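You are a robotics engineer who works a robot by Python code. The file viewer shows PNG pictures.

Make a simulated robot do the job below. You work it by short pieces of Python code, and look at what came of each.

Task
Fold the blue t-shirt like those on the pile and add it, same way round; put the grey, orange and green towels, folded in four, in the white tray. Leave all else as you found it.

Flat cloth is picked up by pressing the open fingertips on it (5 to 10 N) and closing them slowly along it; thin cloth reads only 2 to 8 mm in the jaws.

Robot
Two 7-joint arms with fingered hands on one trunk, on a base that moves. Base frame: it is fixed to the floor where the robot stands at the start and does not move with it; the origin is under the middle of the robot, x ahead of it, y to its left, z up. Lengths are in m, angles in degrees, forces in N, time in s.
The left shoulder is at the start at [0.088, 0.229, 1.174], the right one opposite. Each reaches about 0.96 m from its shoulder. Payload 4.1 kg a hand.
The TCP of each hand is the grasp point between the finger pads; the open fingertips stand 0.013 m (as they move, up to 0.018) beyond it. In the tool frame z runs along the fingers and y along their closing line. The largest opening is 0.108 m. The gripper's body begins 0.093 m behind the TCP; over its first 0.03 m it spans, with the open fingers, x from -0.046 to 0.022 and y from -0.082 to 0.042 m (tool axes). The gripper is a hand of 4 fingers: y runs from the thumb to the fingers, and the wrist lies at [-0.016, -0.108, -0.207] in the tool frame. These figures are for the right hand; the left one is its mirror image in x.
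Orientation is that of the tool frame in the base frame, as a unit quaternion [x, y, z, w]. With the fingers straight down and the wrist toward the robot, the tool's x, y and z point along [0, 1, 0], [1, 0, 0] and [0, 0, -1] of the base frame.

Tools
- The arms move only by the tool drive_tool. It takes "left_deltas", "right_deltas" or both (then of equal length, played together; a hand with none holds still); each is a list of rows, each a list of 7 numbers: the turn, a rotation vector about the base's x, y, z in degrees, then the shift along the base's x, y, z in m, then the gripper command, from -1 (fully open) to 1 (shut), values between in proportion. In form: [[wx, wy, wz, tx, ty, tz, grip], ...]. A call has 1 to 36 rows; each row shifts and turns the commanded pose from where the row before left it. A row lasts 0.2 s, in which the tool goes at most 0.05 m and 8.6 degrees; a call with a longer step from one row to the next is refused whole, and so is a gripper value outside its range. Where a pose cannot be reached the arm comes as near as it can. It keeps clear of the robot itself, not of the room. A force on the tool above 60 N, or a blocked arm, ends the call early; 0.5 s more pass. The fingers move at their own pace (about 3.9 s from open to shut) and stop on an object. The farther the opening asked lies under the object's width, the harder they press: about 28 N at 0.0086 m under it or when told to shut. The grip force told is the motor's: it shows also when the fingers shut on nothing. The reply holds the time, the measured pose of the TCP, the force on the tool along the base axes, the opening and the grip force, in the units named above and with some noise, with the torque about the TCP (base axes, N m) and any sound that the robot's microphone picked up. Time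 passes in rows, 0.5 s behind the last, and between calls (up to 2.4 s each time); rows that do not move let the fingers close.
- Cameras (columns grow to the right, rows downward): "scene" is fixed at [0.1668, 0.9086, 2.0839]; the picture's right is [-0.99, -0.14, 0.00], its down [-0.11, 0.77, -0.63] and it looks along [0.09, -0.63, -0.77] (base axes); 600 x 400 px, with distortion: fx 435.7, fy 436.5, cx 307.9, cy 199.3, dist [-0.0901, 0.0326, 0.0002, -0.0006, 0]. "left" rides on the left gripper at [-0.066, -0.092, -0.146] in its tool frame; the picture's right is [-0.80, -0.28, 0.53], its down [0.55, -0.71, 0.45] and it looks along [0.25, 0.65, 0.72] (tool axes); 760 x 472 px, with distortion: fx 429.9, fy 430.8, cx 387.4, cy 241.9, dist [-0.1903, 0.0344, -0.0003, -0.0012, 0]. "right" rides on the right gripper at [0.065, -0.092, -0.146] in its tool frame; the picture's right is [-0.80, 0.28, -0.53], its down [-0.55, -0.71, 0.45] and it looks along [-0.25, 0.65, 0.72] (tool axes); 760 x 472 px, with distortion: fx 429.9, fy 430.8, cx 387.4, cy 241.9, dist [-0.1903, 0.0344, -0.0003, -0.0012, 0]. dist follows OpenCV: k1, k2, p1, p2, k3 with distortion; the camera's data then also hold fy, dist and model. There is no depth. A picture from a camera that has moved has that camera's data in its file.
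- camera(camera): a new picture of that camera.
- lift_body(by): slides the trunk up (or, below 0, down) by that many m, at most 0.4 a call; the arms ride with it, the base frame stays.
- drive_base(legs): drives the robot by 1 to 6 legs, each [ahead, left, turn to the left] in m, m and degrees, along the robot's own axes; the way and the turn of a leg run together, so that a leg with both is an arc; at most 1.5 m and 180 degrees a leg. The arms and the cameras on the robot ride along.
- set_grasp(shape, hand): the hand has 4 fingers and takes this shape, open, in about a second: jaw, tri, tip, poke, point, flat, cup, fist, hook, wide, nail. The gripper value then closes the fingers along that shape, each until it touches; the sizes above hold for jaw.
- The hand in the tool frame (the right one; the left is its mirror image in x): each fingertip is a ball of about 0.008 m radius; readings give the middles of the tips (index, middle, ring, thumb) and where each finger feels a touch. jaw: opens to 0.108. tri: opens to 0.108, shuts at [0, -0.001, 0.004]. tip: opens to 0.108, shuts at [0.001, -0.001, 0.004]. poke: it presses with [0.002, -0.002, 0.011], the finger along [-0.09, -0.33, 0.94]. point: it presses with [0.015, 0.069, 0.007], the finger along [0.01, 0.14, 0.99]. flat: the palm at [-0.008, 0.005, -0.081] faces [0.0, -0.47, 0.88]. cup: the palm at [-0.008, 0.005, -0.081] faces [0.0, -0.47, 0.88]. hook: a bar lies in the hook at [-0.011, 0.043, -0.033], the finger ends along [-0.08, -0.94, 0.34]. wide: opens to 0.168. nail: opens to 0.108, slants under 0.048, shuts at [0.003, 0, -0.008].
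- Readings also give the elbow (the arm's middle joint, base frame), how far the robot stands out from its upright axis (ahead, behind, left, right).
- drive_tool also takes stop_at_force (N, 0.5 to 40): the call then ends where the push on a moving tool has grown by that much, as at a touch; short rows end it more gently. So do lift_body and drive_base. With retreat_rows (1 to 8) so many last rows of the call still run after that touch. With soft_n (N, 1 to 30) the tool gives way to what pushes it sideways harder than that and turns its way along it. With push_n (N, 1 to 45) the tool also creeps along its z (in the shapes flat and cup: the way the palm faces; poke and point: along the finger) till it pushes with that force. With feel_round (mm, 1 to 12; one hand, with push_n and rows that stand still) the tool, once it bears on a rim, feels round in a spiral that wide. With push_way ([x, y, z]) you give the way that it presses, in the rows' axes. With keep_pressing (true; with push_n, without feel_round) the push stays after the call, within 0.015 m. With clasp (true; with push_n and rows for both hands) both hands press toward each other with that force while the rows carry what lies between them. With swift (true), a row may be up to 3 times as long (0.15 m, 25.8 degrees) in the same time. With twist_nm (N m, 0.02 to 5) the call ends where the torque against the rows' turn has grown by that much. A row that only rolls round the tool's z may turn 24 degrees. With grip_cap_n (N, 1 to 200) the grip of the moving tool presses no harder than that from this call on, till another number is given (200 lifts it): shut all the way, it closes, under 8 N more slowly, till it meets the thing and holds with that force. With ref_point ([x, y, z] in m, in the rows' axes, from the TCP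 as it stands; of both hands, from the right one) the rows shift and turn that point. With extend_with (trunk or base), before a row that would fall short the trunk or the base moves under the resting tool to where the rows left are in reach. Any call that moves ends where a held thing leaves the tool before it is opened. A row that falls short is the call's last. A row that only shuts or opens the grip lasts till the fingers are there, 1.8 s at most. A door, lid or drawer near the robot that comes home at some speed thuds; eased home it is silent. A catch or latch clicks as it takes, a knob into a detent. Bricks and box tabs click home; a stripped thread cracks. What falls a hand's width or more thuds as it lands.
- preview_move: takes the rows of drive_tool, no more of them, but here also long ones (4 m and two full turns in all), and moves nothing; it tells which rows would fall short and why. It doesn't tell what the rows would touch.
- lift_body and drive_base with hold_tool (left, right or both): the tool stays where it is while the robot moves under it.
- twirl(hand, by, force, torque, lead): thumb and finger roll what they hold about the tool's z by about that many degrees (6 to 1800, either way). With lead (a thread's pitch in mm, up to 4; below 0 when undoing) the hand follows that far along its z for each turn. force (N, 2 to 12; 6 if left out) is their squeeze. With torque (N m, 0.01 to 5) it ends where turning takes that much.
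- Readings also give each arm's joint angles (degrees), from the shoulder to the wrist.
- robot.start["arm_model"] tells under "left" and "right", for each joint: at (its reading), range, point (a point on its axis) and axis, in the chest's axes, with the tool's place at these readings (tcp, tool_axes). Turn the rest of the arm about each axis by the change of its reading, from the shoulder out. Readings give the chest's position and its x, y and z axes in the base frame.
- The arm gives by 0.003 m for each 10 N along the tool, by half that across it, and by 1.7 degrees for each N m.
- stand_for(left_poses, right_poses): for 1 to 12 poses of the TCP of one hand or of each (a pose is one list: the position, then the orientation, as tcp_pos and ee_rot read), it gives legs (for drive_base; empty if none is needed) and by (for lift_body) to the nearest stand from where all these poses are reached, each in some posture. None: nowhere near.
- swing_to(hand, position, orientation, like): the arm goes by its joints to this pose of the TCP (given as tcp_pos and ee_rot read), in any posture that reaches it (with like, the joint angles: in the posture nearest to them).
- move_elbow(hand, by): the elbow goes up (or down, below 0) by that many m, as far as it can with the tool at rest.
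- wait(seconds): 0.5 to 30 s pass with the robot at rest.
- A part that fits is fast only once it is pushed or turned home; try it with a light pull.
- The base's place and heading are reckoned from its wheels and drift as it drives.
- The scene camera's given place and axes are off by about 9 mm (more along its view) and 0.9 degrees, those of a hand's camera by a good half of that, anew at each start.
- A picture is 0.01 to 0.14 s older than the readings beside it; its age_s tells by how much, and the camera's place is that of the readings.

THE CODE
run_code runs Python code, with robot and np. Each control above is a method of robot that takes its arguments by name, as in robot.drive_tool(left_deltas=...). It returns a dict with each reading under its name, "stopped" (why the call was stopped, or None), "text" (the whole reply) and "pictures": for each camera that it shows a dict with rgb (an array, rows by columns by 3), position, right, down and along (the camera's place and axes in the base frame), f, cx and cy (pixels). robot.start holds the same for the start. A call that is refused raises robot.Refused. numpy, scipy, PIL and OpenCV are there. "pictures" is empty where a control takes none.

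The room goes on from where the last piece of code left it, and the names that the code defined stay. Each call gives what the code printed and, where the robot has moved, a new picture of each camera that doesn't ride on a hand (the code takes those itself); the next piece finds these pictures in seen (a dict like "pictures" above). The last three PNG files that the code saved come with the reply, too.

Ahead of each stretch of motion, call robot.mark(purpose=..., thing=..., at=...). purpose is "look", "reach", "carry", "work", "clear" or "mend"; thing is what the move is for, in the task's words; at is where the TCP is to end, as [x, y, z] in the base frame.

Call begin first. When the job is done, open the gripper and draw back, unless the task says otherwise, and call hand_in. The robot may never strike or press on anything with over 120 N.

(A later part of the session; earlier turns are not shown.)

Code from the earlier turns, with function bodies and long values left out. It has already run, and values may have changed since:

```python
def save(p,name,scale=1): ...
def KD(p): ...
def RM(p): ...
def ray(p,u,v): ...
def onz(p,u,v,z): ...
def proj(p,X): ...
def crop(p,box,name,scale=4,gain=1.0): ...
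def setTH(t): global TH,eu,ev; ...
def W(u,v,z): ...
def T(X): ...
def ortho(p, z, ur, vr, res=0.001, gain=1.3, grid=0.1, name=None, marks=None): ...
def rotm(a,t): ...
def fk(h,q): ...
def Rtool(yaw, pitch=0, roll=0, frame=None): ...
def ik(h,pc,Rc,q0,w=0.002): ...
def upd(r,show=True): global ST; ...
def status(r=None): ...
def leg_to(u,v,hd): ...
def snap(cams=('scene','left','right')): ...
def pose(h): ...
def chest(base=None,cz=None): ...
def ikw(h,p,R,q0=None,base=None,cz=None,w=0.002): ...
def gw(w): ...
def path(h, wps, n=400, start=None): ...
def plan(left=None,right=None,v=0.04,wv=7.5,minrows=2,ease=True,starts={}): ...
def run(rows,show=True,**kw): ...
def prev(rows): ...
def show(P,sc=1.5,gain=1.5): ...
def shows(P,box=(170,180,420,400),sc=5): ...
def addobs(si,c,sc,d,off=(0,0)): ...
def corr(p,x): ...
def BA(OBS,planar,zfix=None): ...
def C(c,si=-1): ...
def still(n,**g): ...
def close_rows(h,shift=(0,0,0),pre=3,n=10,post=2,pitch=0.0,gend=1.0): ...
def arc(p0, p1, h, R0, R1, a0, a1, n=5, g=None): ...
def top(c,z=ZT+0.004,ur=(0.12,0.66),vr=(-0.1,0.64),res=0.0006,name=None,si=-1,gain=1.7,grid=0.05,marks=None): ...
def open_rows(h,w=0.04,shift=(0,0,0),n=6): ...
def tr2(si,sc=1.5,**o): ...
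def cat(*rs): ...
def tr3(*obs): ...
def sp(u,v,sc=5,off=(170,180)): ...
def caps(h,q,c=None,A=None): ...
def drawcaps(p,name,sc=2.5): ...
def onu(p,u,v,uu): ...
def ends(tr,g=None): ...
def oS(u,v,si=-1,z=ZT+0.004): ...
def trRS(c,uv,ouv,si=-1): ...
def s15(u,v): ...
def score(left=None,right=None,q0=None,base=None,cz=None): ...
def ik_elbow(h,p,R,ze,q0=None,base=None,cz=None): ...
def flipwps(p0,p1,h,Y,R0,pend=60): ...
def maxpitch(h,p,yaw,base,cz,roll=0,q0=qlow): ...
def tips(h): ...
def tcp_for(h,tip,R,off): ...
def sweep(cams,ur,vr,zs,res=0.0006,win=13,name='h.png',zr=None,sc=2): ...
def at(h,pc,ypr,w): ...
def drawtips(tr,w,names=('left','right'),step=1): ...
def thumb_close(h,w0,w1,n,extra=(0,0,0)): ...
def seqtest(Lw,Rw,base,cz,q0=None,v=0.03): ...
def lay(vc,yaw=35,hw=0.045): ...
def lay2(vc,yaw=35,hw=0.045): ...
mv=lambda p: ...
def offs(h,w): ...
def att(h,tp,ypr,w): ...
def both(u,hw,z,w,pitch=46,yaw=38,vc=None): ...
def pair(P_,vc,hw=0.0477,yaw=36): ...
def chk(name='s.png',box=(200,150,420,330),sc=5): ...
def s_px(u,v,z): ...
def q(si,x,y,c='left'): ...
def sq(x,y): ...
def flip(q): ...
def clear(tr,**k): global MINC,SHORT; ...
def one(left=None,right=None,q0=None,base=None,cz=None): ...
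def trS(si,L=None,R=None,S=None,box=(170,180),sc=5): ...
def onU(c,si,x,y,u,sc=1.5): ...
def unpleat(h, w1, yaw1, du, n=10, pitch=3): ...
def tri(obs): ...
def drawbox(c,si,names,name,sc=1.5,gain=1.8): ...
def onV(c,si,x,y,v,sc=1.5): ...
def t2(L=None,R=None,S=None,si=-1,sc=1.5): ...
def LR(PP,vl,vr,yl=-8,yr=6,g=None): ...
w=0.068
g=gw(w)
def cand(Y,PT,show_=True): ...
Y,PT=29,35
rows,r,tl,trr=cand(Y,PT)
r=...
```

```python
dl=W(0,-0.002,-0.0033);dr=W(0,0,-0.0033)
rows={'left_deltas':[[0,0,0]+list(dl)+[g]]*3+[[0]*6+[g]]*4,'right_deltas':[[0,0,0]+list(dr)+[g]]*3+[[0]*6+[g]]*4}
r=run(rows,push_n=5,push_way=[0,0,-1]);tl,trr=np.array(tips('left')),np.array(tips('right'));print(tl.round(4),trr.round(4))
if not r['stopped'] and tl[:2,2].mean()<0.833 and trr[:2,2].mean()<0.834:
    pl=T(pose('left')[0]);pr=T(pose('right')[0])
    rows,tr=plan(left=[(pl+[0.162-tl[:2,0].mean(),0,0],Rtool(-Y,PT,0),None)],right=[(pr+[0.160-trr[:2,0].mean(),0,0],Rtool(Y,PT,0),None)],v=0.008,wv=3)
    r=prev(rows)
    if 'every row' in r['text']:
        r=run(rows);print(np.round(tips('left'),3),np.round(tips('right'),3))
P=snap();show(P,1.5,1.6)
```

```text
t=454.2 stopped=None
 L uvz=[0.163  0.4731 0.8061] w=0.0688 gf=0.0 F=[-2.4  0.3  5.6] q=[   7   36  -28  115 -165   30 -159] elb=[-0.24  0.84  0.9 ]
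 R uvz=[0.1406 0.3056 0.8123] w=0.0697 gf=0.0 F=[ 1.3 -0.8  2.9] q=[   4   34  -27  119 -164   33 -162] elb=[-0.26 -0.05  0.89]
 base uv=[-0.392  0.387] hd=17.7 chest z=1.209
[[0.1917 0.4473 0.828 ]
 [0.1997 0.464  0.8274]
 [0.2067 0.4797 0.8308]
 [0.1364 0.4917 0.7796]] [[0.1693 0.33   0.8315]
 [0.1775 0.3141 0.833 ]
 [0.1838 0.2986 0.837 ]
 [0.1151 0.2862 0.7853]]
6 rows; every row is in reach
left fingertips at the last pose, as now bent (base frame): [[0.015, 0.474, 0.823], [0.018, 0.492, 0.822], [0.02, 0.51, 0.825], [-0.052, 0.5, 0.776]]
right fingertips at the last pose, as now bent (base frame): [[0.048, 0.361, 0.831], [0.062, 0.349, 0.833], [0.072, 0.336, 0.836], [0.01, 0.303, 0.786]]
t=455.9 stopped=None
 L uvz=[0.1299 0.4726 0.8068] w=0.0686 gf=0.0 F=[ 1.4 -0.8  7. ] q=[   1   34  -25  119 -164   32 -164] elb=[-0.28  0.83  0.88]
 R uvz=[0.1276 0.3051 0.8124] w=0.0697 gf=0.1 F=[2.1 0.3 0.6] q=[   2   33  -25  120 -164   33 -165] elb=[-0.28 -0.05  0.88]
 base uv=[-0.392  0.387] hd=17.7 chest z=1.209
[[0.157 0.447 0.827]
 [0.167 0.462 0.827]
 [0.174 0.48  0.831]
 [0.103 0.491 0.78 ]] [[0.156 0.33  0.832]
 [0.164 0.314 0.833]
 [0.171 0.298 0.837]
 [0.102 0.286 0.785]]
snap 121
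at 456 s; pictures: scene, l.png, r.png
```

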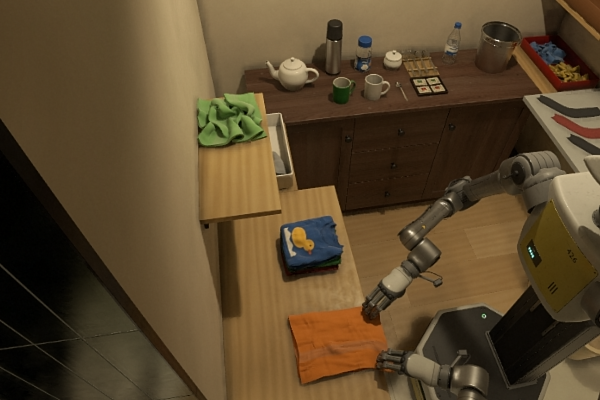

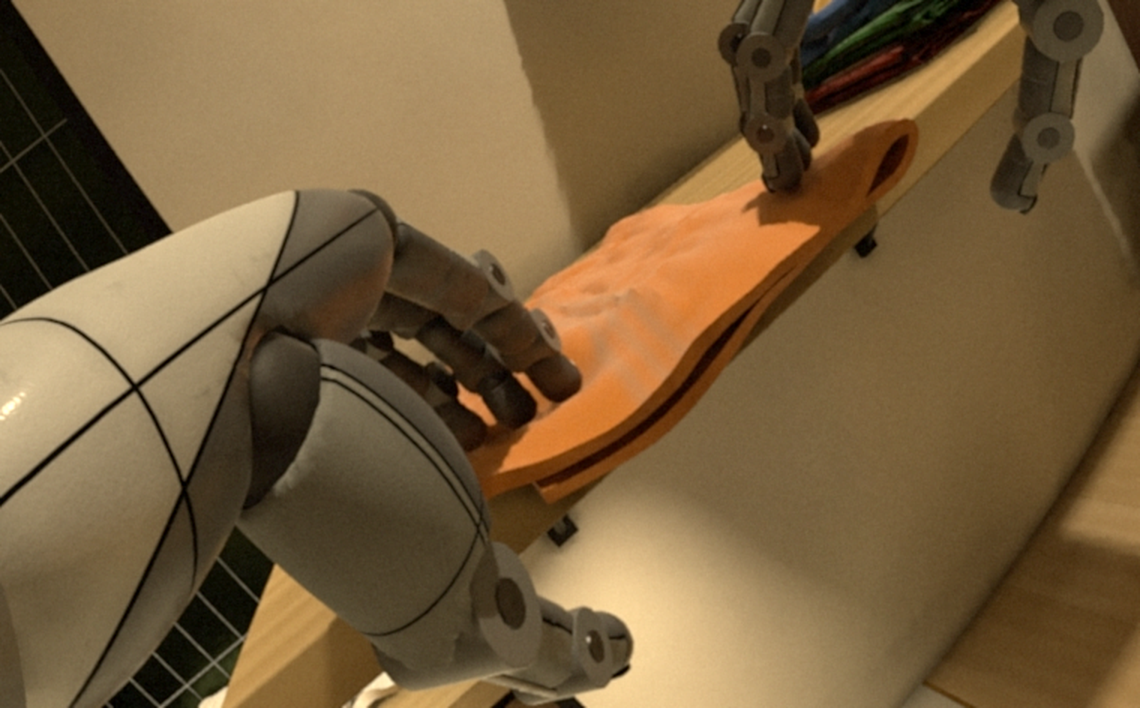

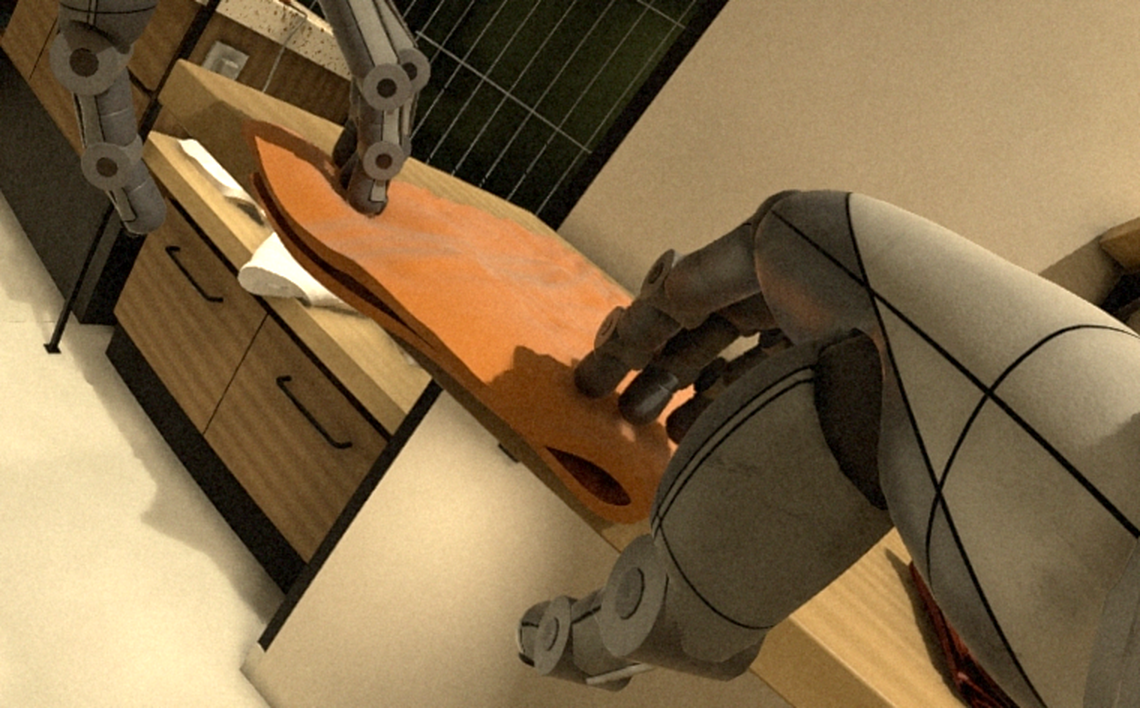

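```python
print('botL',t2((549,502),(254,182)))
print('fold R bottom',t2((895,190),(622,523)),'top',t2((912,125),(640,495)))
print('loop tip',t2((868,198),(548,447)))
top('scene',z=0.822,ur=(0.06,0.5),vr=(0.1,0.64))
```

```text
botL (array([0.133, 0.478, 0.806]), [0.0012, 0.0012])
fold R bottom (array([0.151, 0.293, 0.8  ]), [0.001, 0.001]) top (array([0.126, 0.293, 0.821]), [0.0006, 0.0006])
loop tip (array([0.134, 0.324, 0.81 ]), [0.0003, 0.0003])
at 456 s; pictures: top_scene.png
```

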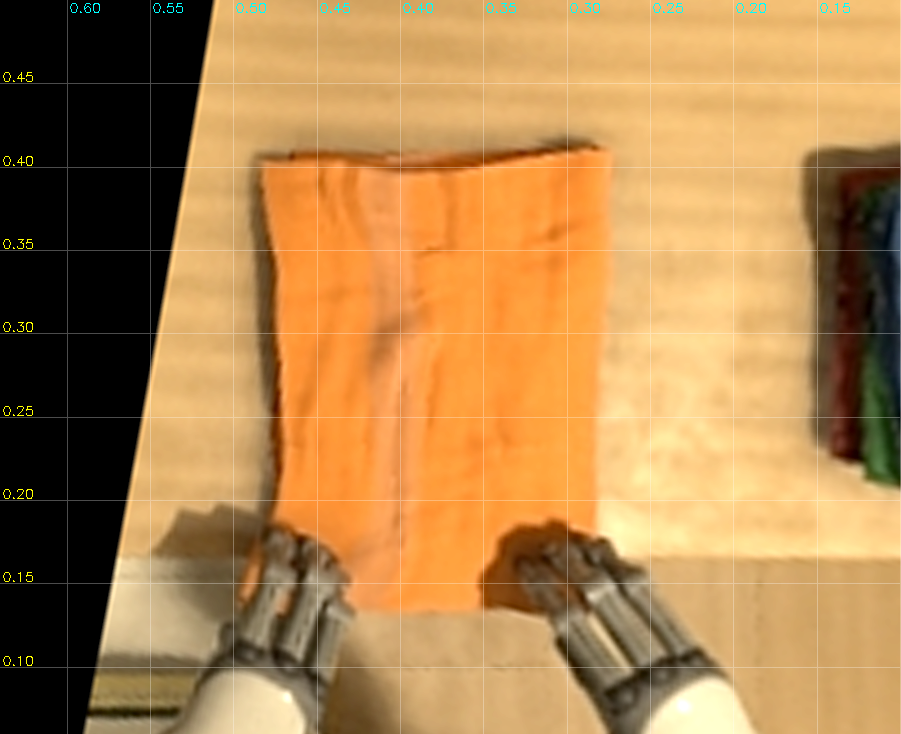

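```python
rows={h+'_deltas':thumb_close(h,0.068,0.012,12,(-0.001,0,0.001 if h=='left' else -0.001))+[[0]*6+[1]]*3 for h in('left','right')}
r=prev(rows)
if 'every row' in r['text']:
    r=run(rows,grip_cap_n=14);print(np.round(tips('left'),3),np.round(tips('right'),3))
P=snap();show(P,1.5,1.6)
```

```text
15 rows; every row is in reach
left fingertips at the last pose, as now bent (base frame): [[0.034, 0.469, 0.838], [0.039, 0.488, 0.839], [0.042, 0.506, 0.842], [-0.03, 0.495, 0.793]]
right fingertips at the last pose, as now bent (base frame): [[0.063, 0.378, 0.847], [0.076, 0.366, 0.848], [0.087, 0.352, 0.852], [0.025, 0.32, 0.801]]
t=459.9 stopped=None
 L uvz=[0.1485 0.4612 0.8224] w=0.0149 gf=13.8 F=[ 0.  -1.3  5.2] q=[   5   32  -25  119 -163   35 -164] elb=[-0.26  0.82  0.88]
 R uvz=[0.1459 0.3164 0.8276] w=0.0117 gf=13.8 F=[-1.7 -0.2  0.7] q=[   5   31  -25  120 -163   36 -165] elb=[-0.26 -0.04  0.88]
 base uv=[-0.392  0.387] hd=17.7 chest z=1.209
[[0.156 0.447 0.828]
 [0.167 0.463 0.829]
 [0.17  0.481 0.829]
 [0.144 0.461 0.818]] [[0.152 0.33  0.832]
 [0.161 0.314 0.832]
 [0.167 0.297 0.834]
 [0.141 0.314 0.823]]
snap 122
at 460 s; pictures: scene, l.png, r.png
```

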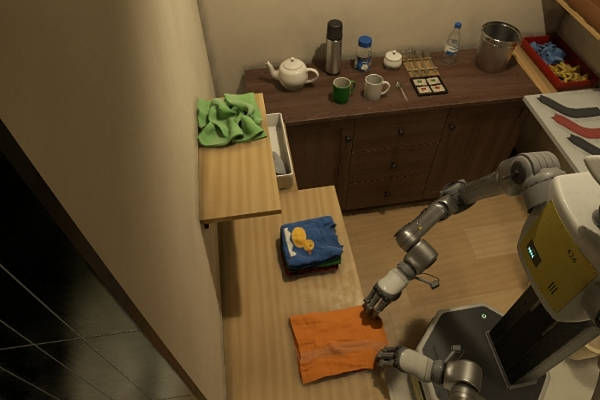

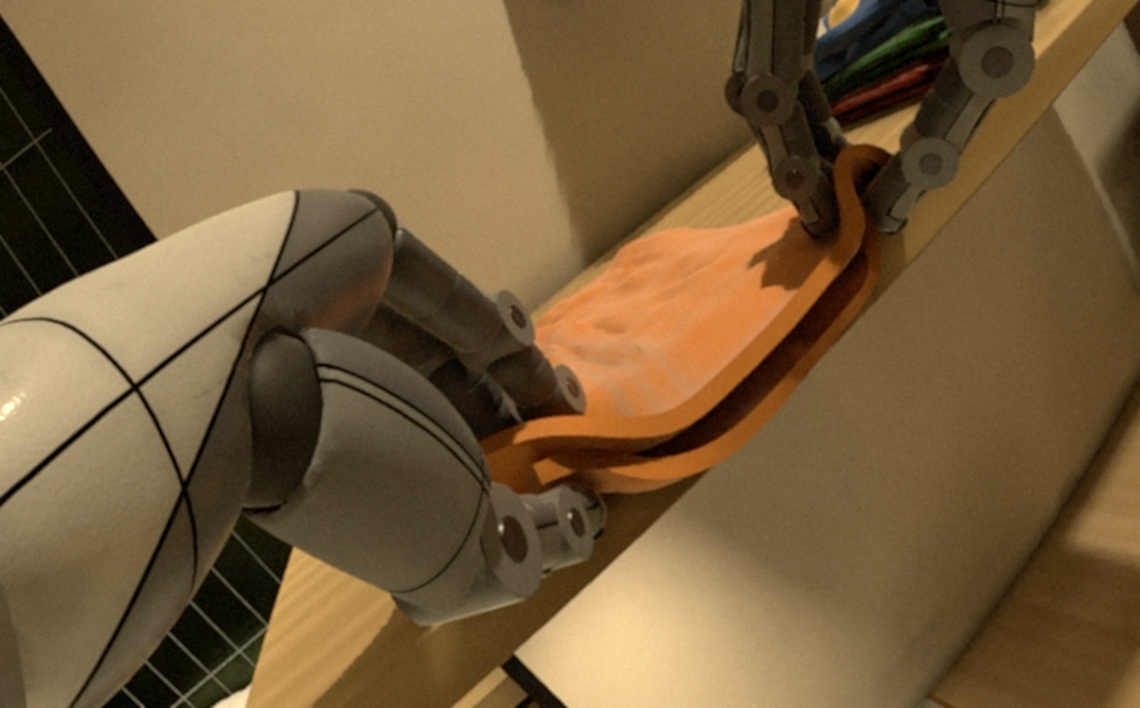

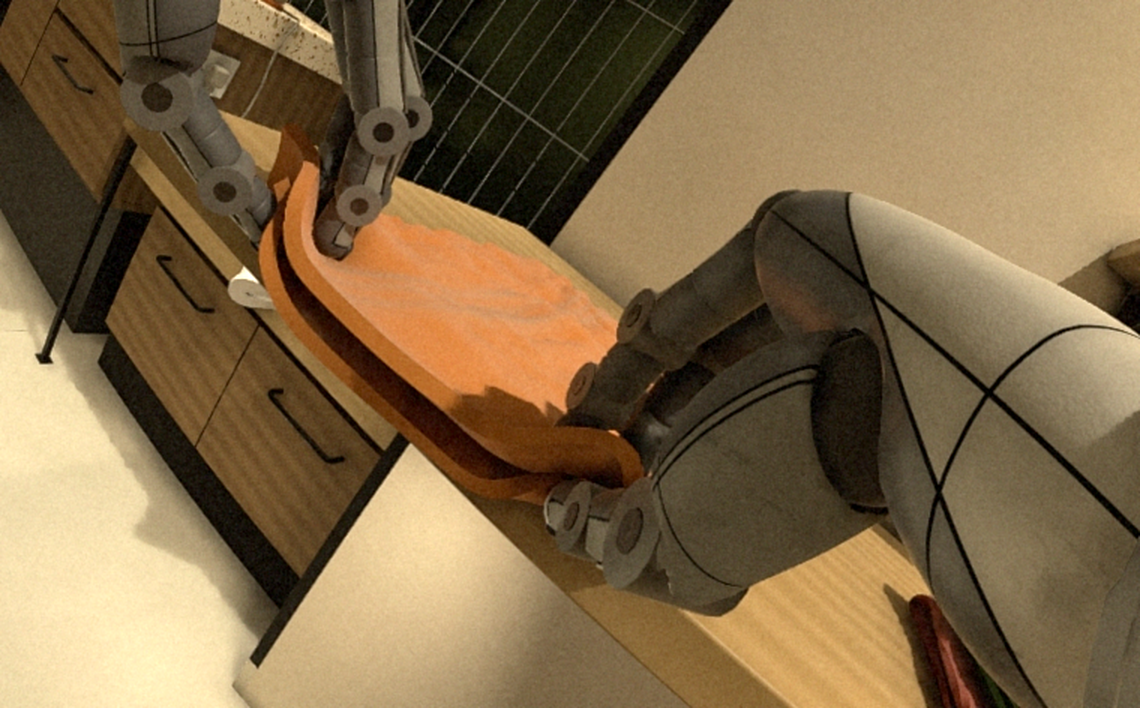

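```python
robot.mark(purpose='work',thing='orange towel',at=list(W(0.372,0.303,0.85)))
PP=[((0.16,0.872),32,0.0),((0.21,0.918),24,0.25),((0.275,0.93),15,0.55),((0.335,0.905),7,0.85),((0.362,0.868),3,1.0)]
Lw=[((u,0.461-0.012*s,z),Rtool(-29+6*s,p,0),None) for (u,z),p,s in PP];Rw=[((u,0.316-0.014*s,z),Rtool(29-6*s,p,0),None) for (u,z),p,s in PP]
rows,tr=plan(left=Lw,right=Rw,v=0.018,wv=4);clear(tr);r=prev(rows)
if 'every row' in r['text'] and MINC>0.015:
    r=run(rows);P=snap();show(P,1.3,1.4);top('scene',z=0.824,ur=(0.12,0.55),vr=(0.1,0.64))
```

```text
n 20 short {} {} {'left': array([  49.,   24.,  -28.,   72., -143.,   66., -171.]), 'right': array([  50.,   27.,  -30.,   72., -139.,   65., -171.])}
19 rows; every row is in reach
left fingertips at the last pose, as now bent (base frame): [[0.221, 0.528, 0.861], [0.226, 0.546, 0.861], [0.221, 0.564, 0.865], [0.202, 0.536, 0.864]]
right fingertips at the last pose, as now bent (base frame): [[0.258, 0.413, 0.865], [0.27, 0.398, 0.865], [0.278, 0.383, 0.869], [0.248, 0.394, 0.867]]
t=464.2 stopped=None
 L uvz=[0.3625 0.449  0.8643] w=0.0061 gf=13.5 F=[ 0.2 -0.9 -0.4] q=[  58   33  -48   72 -131   58 -158] elb=[0.03 0.75 1.07]
 R uvz=[0.3624 0.3029 0.8675] w=0.0074 gf=13.9 F=[-1.7  1.4  1.5] q=[  57   35  -47   73 -130   57 -161] elb=[0.02 0.   1.07]
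 base uv=[-0.392  0.387] hd=17.7 chest z=1.208
snap 123
at 464 s; pictures: scene, l.png, r.png, top_scene.png
```

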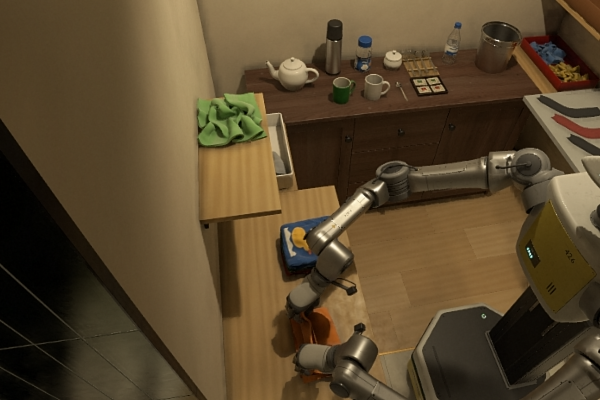

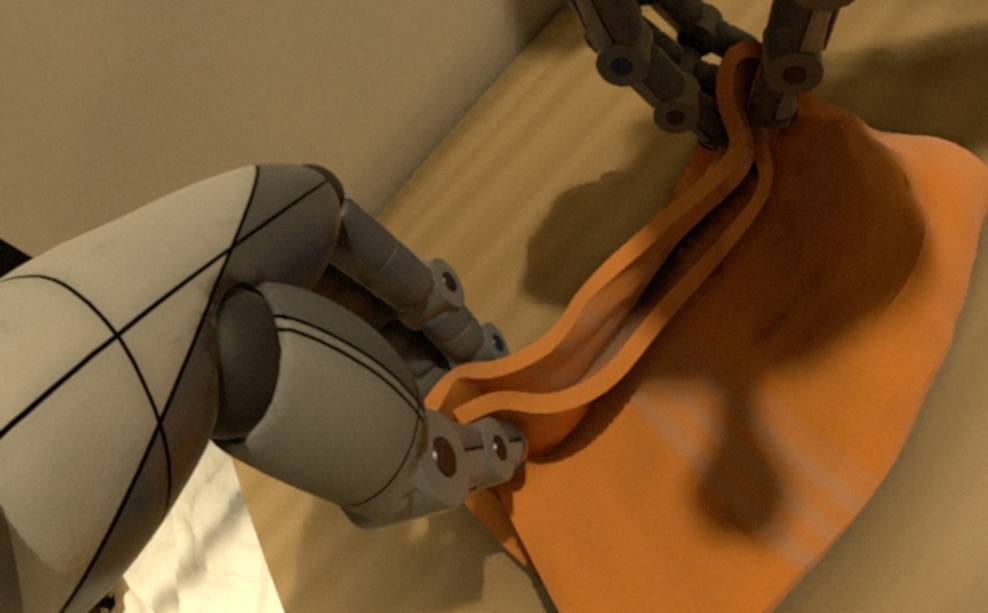

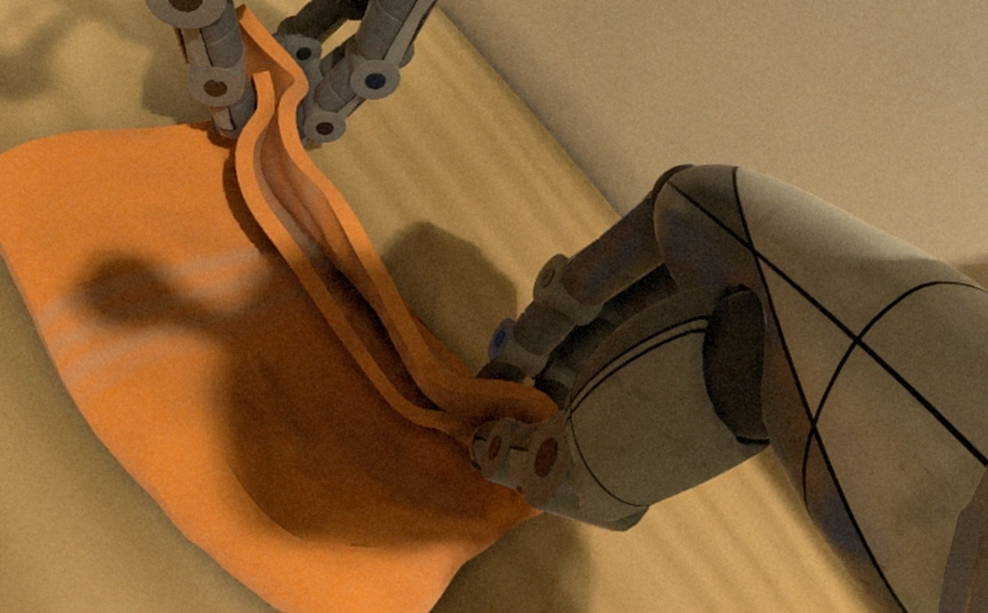

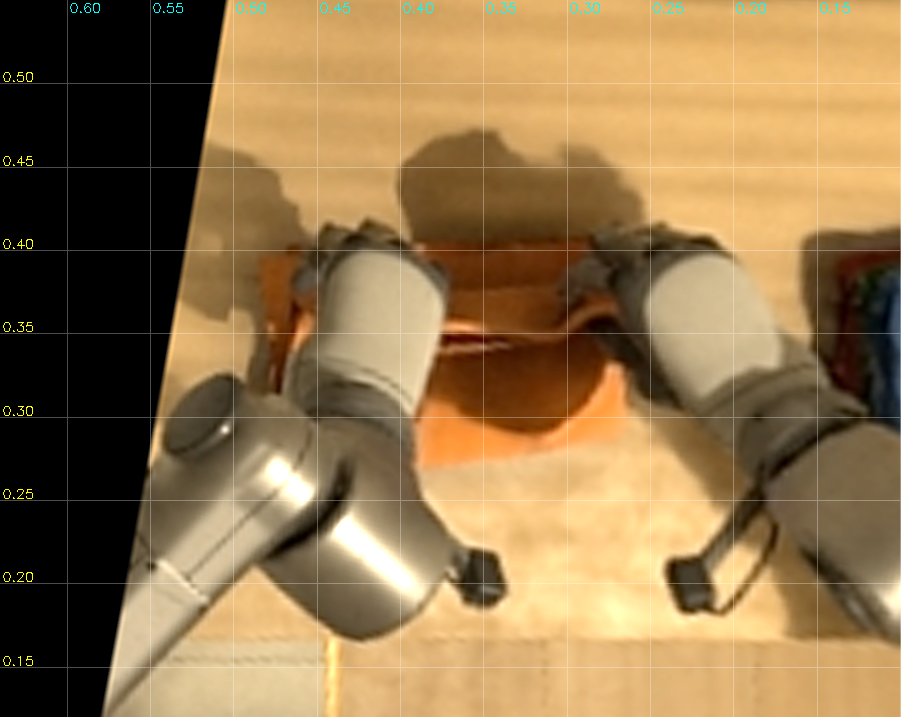

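```python
r0,tr0=plan(left=[((0.378,0.456,0.851),Rtool(-17,-4,0),None)],right=[((0.378,0.304,0.852),Rtool(17,-4,0),None)],v=0.008,wv=3,ease=False)
go=gw(0.046)
r1,tr1=plan(left=[((0.395,0.452,0.852),Rtool(-17,-3,0),go)],right=[((0.395,0.308,0.853),Rtool(17,-3,0),go)],minrows=8,ease=False,starts=ends(tr0,1))
for k in r1:
    for x in r1[k]: x[6]=go
g=gw(0.05)
r2,tr2_=plan(left=[((0.40,0.455,0.885),Rtool(-17,0,0),g),((0.375,0.53,0.93),Rtool(-12,8,0),g)],right=[((0.40,0.306,0.885),Rtool(17,0,0),g),((0.375,0.28,0.92),Rtool(5,6,0),gw(0.06))],v=0.022,wv=6,starts=ends(tr1,go))
rows=cat(r0,r1,r2)
tr={h:(np.r_[tr0[h][0],tr1[h][0],tr2_[h][0]],np.r_[tr0[h][1],tr1[h][1],tr2_[h][1]]) for h in tr0}
clear(tr);r=prev(rows)
if 'every row' in r['text'] and MINC>0.012:
    r=run(rows);P=snap();show(P,1.3,1.4);top('scene',z=0.834,ur=(0.18,0.55),vr=(0.15,0.6),res=0.0005)
```

```text
n 23 short {} {'arms': ((0.024), 'cam', 'cam', 14)} {'left': array([  57.,   43.,  -44.,   81., -134.,   61., -148.]), 'right': array([  60.,   37.,  -46.,   79., -142.,   68., -138.])}
20 rows; every row is in reach
left fingertips at the last pose, as now bent (base frame): [[0.209, 0.611, 0.927], [0.207, 0.63, 0.928], [0.199, 0.646, 0.929], [0.19, 0.617, 0.927]]
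right fingertips at the last pose, as now bent (base frame): [[0.28, 0.392, 0.917], [0.286, 0.374, 0.918], [0.289, 0.357, 0.921], [0.265, 0.377, 0.917]]
t=468.7 stopped=None
 L uvz=[0.3753 0.5308 0.9297] w=0.0490 gf=0.0 F=[-1.1 -0.5 -1.3] q=[  58   44  -45   82 -134   60 -147] elb=[0.01 0.82 1.1 ]
 R uvz=[0.3755 0.2798 0.9201] w=0.0592 gf=0.2 F=[ 0.5 -1.  -1.5] q=[  61   37  -46   80 -142   68 -136] elb=[ 0.03 -0.    1.1 ]
 base uv=[-0.392  0.387] hd=17.7 chest z=1.209
snap 124
at 469 s; pictures: scene, l.png, r.png, top_scene.png
```

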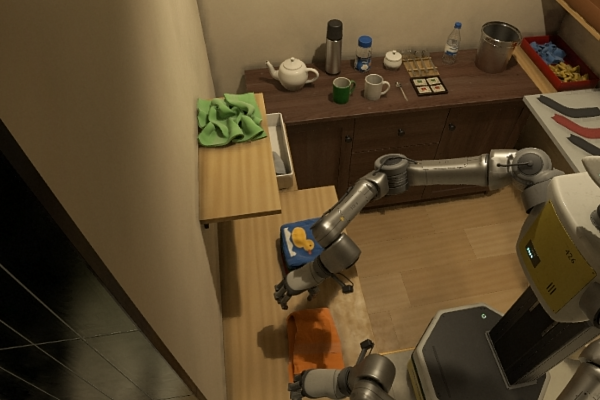

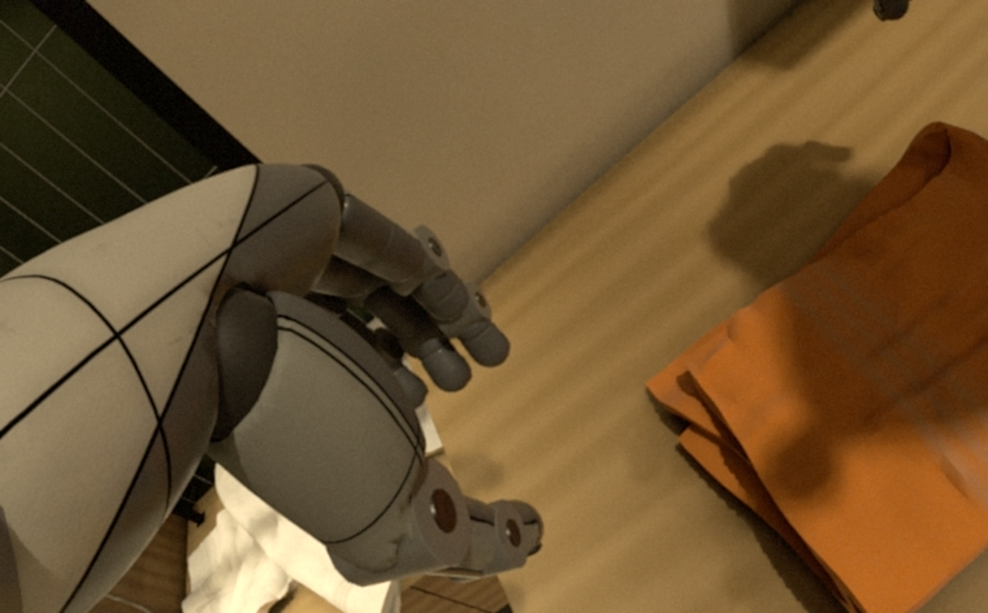

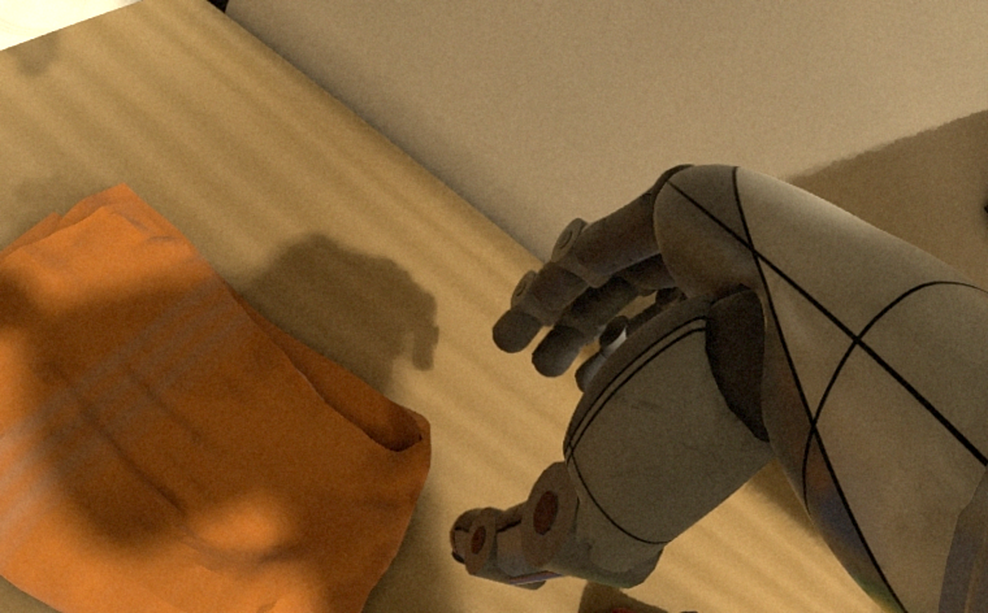

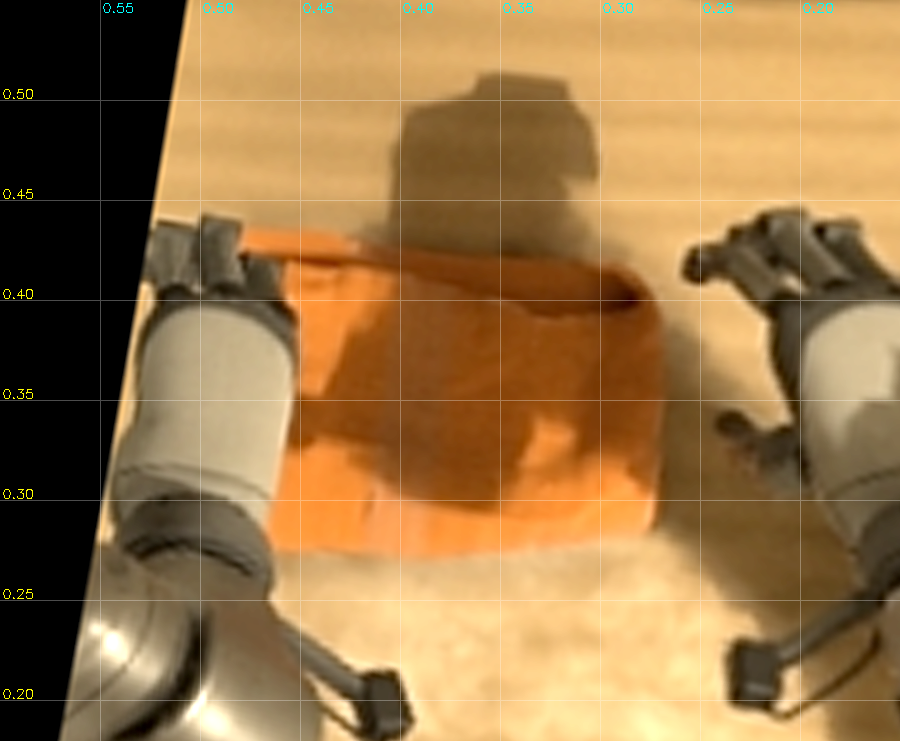

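```python
robot.mark(purpose='reach',thing='orange towel',at=list(W(0.348,0.36,0.85)))
g=gw(0.075)
rows,tr=plan(right=[((0.355,0.345,0.895),Rtool(22,2,0),g),((0.346,0.362,0.856),Rtool(28,0.5,0),g)],left=[((0.33,0.61,0.965),Rtool(-12,12,0),None),((0.30,0.64,0.98),Rtool(-15,14,0),None)],v=0.022,wv=6)
clear(tr);r=prev(rows)
if MINC>0.015 and 'every row' in r['text']:
    r=run(rows,show=False)
    rows={'right_deltas':[[0,0,0,0,0,-0.003,g]]*3+[[0]*6+[g]]*3}
    r=run(rows,push_n=5.5,push_way=[0,0,-1])
    P=snap();show(P,1.3,1.4);print(np.round(tips('right'),3))
```

```text
n 10 short {} {} {'left': array([  47.,   64.,  -38.,  100., -125.,   53., -150.]), 'right': array([  60.,   29.,  -50.,   69., -129.,   58., -163.])}
9 rows; every row is in reach
left fingertips at the last pose, as now bent (base frame): [[0.125, 0.694, 0.984], [0.124, 0.712, 0.984], [0.123, 0.729, 0.988], [0.06, 0.702, 0.969]]
right fingertips at the last pose, as now bent (base frame): [[0.239, 0.482, 0.852], [0.254, 0.469, 0.853], [0.267, 0.457, 0.857], [0.196, 0.419, 0.853]]
t=473.1 stopped=None
 L uvz=[0.2994 0.6398 0.9801] w=0.0490 gf=0.0 F=[-0.5  0.3 -0.2] q=[  47   64  -38  101 -126   54 -149] elb=[-0.09  0.93  1.13]
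 R uvz=[0.346  0.3612 0.8398] w=0.0760 gf=0.1 F=[-0.3  0.   4.5] q=[  58   29  -51   69 -129   56 -163] elb=[0.03 0.04 1.06]
 base uv=[-0.392  0.387] hd=17.7 chest z=1.210
snap 125
[[0.382 0.39  0.836]
 [0.391 0.374 0.837]
 [0.4   0.358 0.841]
 [0.308 0.336 0.836]]
at 473 s; pictures: scene, l.png, r.png
```

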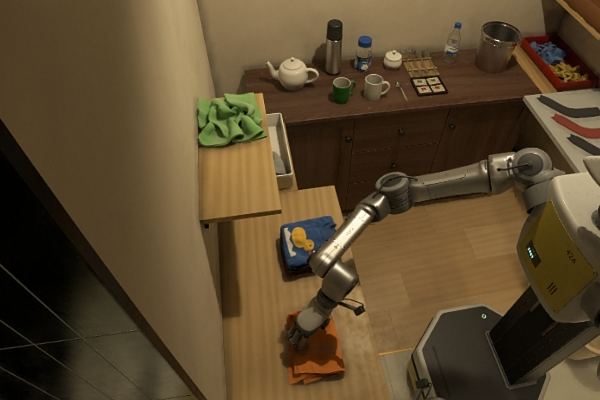

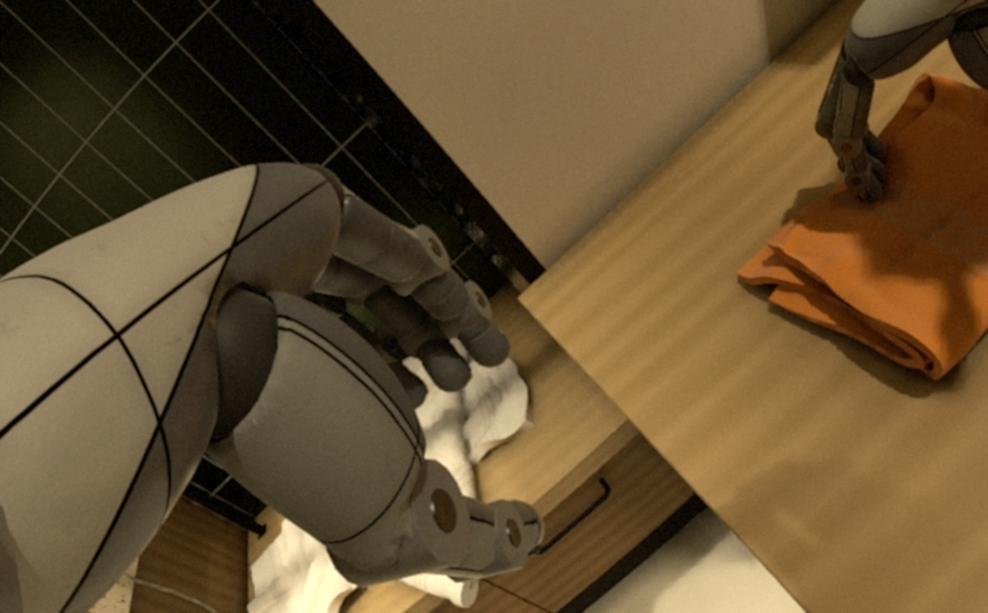

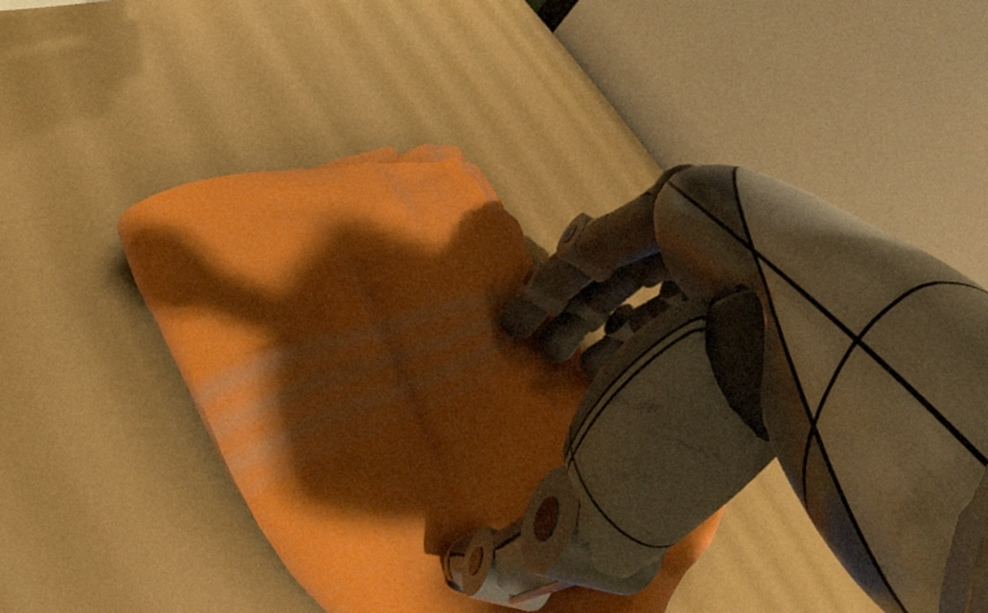

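```python
robot.mark(purpose='carry',thing='orange towel',at=list(W(0.233,0.345,0.84)))
z=T(pose('right')[0])[2]
rows,tr=plan(right=[((0.31,0.355,z),Rtool(-3,0.5,0),None),((0.27,0.35,z),Rtool(-28,0.5,0),None),((0.232,0.345,z),Rtool(-35,0.5,0),None)],v=0.014,wv=5)
clear(tr);r=prev(rows)
if MINC>0.015 and 'every row' in r['text']:
    r=run(rows,push_n=5.5,push_way=[0,0,-1])
    P=snap();show(P,1.3,1.4);top('scene',z=0.834,ur=(0.06,0.5),vr=(0.1,0.64))
```

```text
n 17 short {} {} {'right': array([  54.,   22.,  -50.,   93., -162.,  108.,  -91.])}
16 rows; every row is in reach
right fingertips at the last pose, as now bent (base frame): [[0.162, 0.393, 0.833], [0.156, 0.376, 0.834], [0.152, 0.359, 0.838], [0.071, 0.408, 0.834]]
t=476.7 stopped=None
 L uvz=[0.2994 0.6398 0.9803] w=0.0490 gf=0.0 F=[-0.4  0.4 -0.3] q=[  47   64  -38  101 -126   54 -149] elb=[-0.09  0.93  1.13]
 R uvz=[0.2327 0.3455 0.839 ] w=0.0758 gf=0.0 F=[3.4 0.8 7.1] q=[  56   23  -54   93 -159  107  -87] elb=[0.02 0.07 1.03]
 base uv=[-0.392  0.387] hd=17.7 chest z=1.210
snap 126
at 477 s; pictures: scene, l.png, r.png, top_scene.png
```

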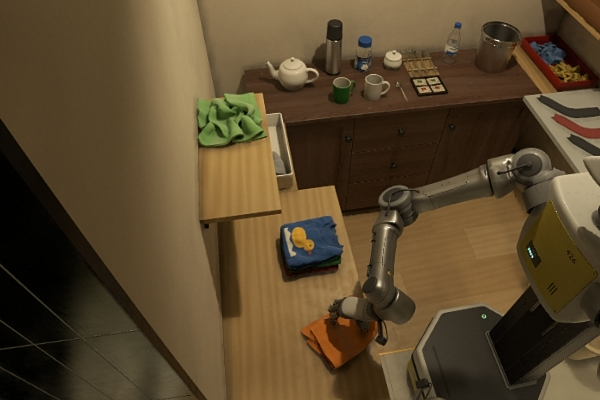

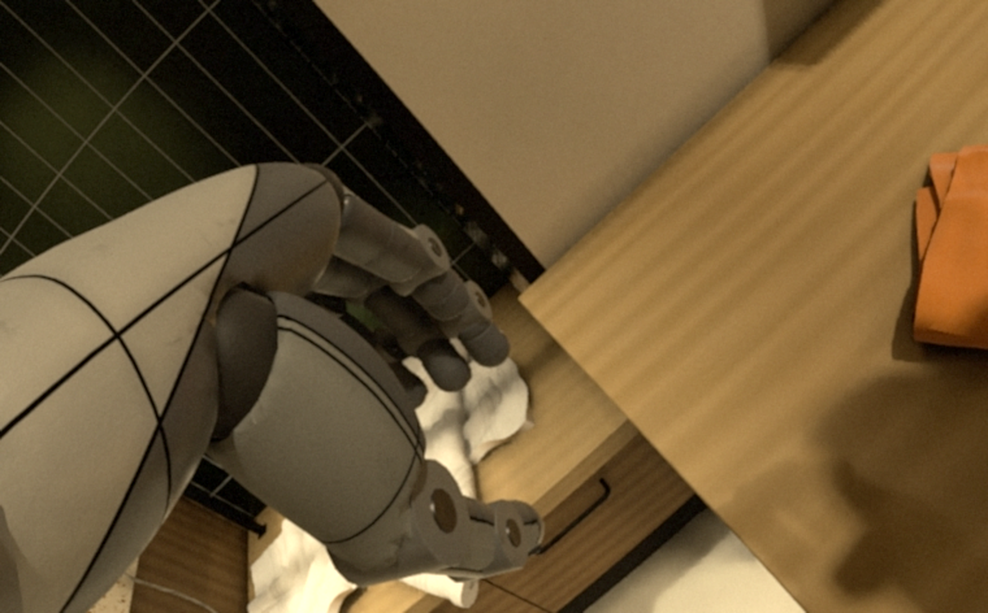

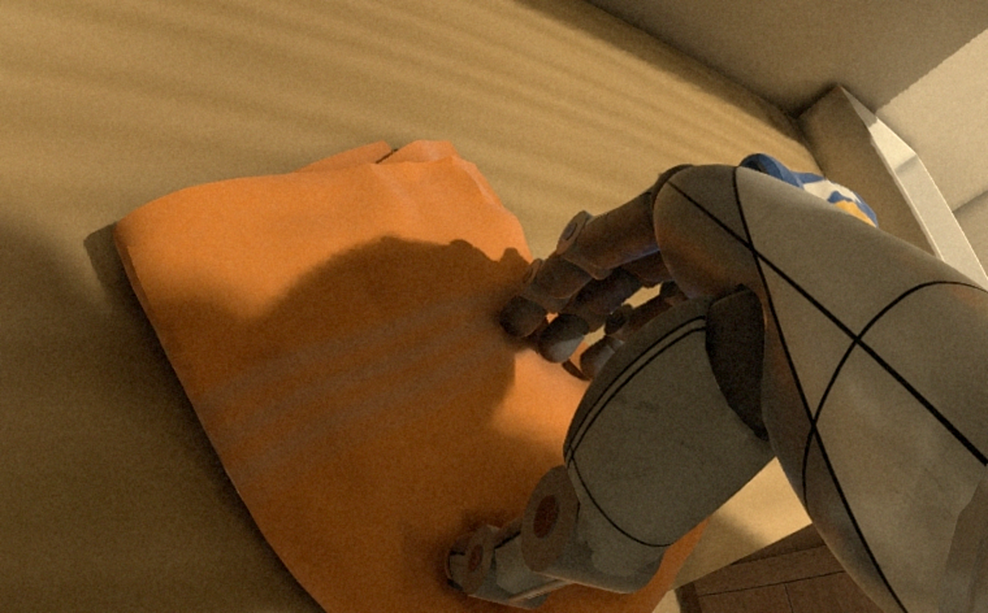

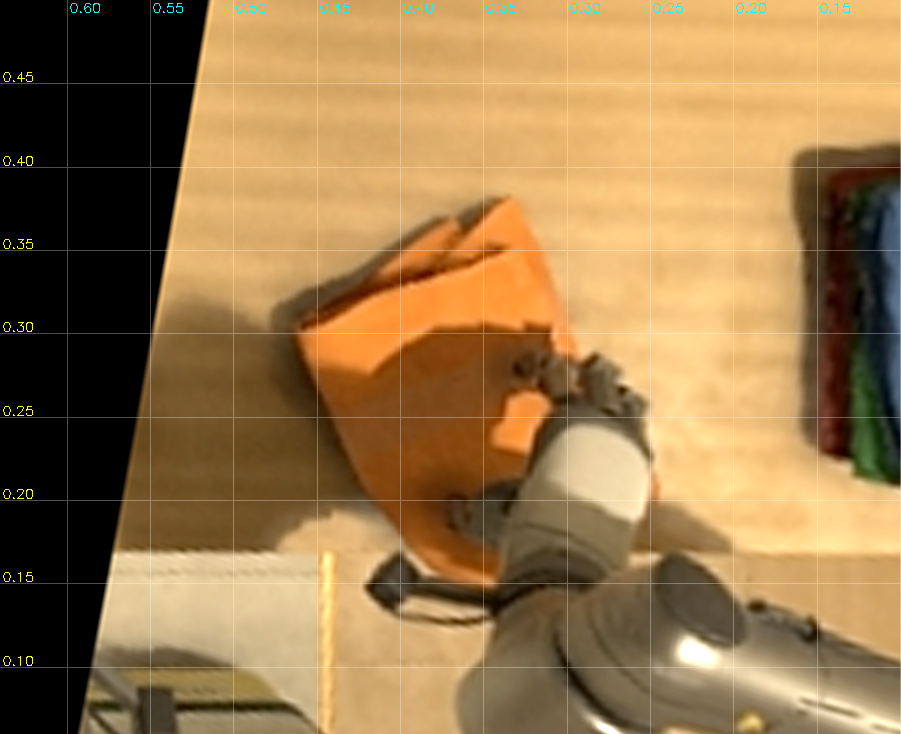

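```python
w=0.088;g=gw(w);Y,PT=31,37
ax=np.array([np.cos(np.radians(29)),np.sin(np.radians(29)),0])
pc=np.array([0.165,0.305,0.862])+0.046*ax
pr,trr=at('right',pc,(Y,PT,0),w);print(pr,trr.round(3))
robot.mark(purpose='reach',thing='orange towel',at=list(W(*pr)))
rows,tr=plan(right=[((0.228,0.342,0.875),Rtool(-28,2,0),g),((0.185,0.32,0.905),Rtool(5,16,0),g),(pr+[-0.02,-0.01,0.04],Rtool(Y,PT-3,0),g),(pr,Rtool(Y,PT,0),g)],v=0.025,wv=6)
clear(tr);r=prev(rows)
if MINC>0.015 and 'every row' in r['text']:
    r=run(rows);P=snap();show(P,1.5,1.5);top('scene',z=0.834,ur=(0.06,0.5),vr=(0.1,0.64));print(np.round(tips('right'),3))
```

```text
[0.1677 0.3052 0.8342] [[0.2   0.335 0.862]
 [0.21  0.319 0.862]
 [0.217 0.303 0.865]
 [0.136 0.28  0.801]]
n 18 short {'right': ((0.003), (2.9), 11)} {} {'right': array([   7.,   33.,  -24.,  115., -155.,   31., -171.])}
17 rows; right hand would fall short: row 11, 12, 13, 14, 15, 16 (row 11: joint 5 at its end (1 is at the shoulder); short by 0.01 m and 5.0 degrees; another posture of the arm reaches the last pose; with extend_with the robot looks for a place from which the rows are in reach)
right fingertips at the last pose, as now bent (base frame): [[0.085, 0.376, 0.855], [0.1, 0.363, 0.855], [0.112, 0.35, 0.859], [0.048, 0.312, 0.802]]
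at 477 s; pictures: scene
```

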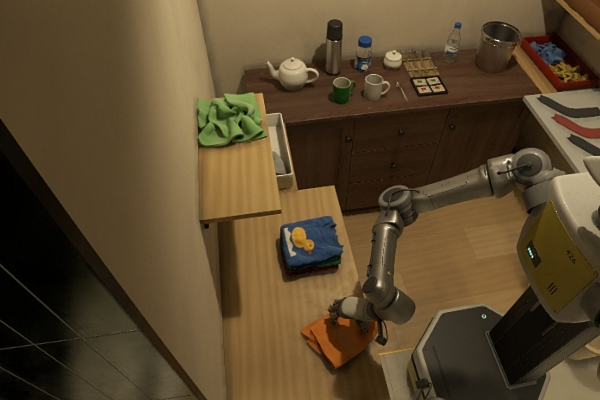

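```python
ok=False
for Y,PT in((31,37),(33,37),(31,34)):
  pr,trr=at('right',pc,(Y,PT,0),w)
  for mid in(((0.185,0.32,0.90),(12,8)),((0.17,0.31,0.90),(22,12))):
    rows,tr=plan(right=[((0.228,0.342,0.875),Rtool(-26,1,0),g),(mid[0],Rtool(mid[1][0],mid[1][1],0),g),(pr+[-0.02,-0.01,0.045],Rtool(Y,PT-10,0),g),(pr,Rtool(Y,PT,0),g)],v=0.025,wv=6)
    clear(tr);r=prev(rows)
    if MINC>0.015 and 'every row' in r['text']: ok=True;break
  if ok:break
if ok:
    r=run(rows);P=snap();show(P,1.5,1.5);top('scene',z=0.834,ur=(0.06,0.5),vr=(0.1,0.64));print(Y,PT,np.round(tips('right'),3))
```

```text
n 18 short {} {} {'right': array([  11.,   38.,  -29.,  117., -163.,   31., -157.])}
17 rows; every row is in reach
right fingertips at the last pose, as now bent (base frame): [[0.085, 0.376, 0.855], [0.1, 0.363, 0.855], [0.112, 0.35, 0.859], [0.048, 0.312, 0.802]]
t=481.2 stopped=None
 L uvz=[0.2995 0.6392 0.9802] w=0.0490 gf=0.1 F=[-0.8 -0.5 -1.8] q=[  47   64  -38  101 -126   54 -149] elb=[-0.09  0.93  1.13]
 R uvz=[0.1671 0.3054 0.8311] w=0.0860 gf=0.0 F=[-1.   0.4  2. ] q=[  10   38  -30  117 -164   31 -156] elb=[-0.22 -0.07  0.91]
 base uv=[-0.392  0.387] hd=17.7 chest z=1.211
snap 127
31 37 [[0.2   0.336 0.858]
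 [0.21  0.319 0.859]
 [0.217 0.302 0.862]
 [0.135 0.28  0.798]]
at 481 s; pictures: scene, l.png, r.png, top_scene.png
```

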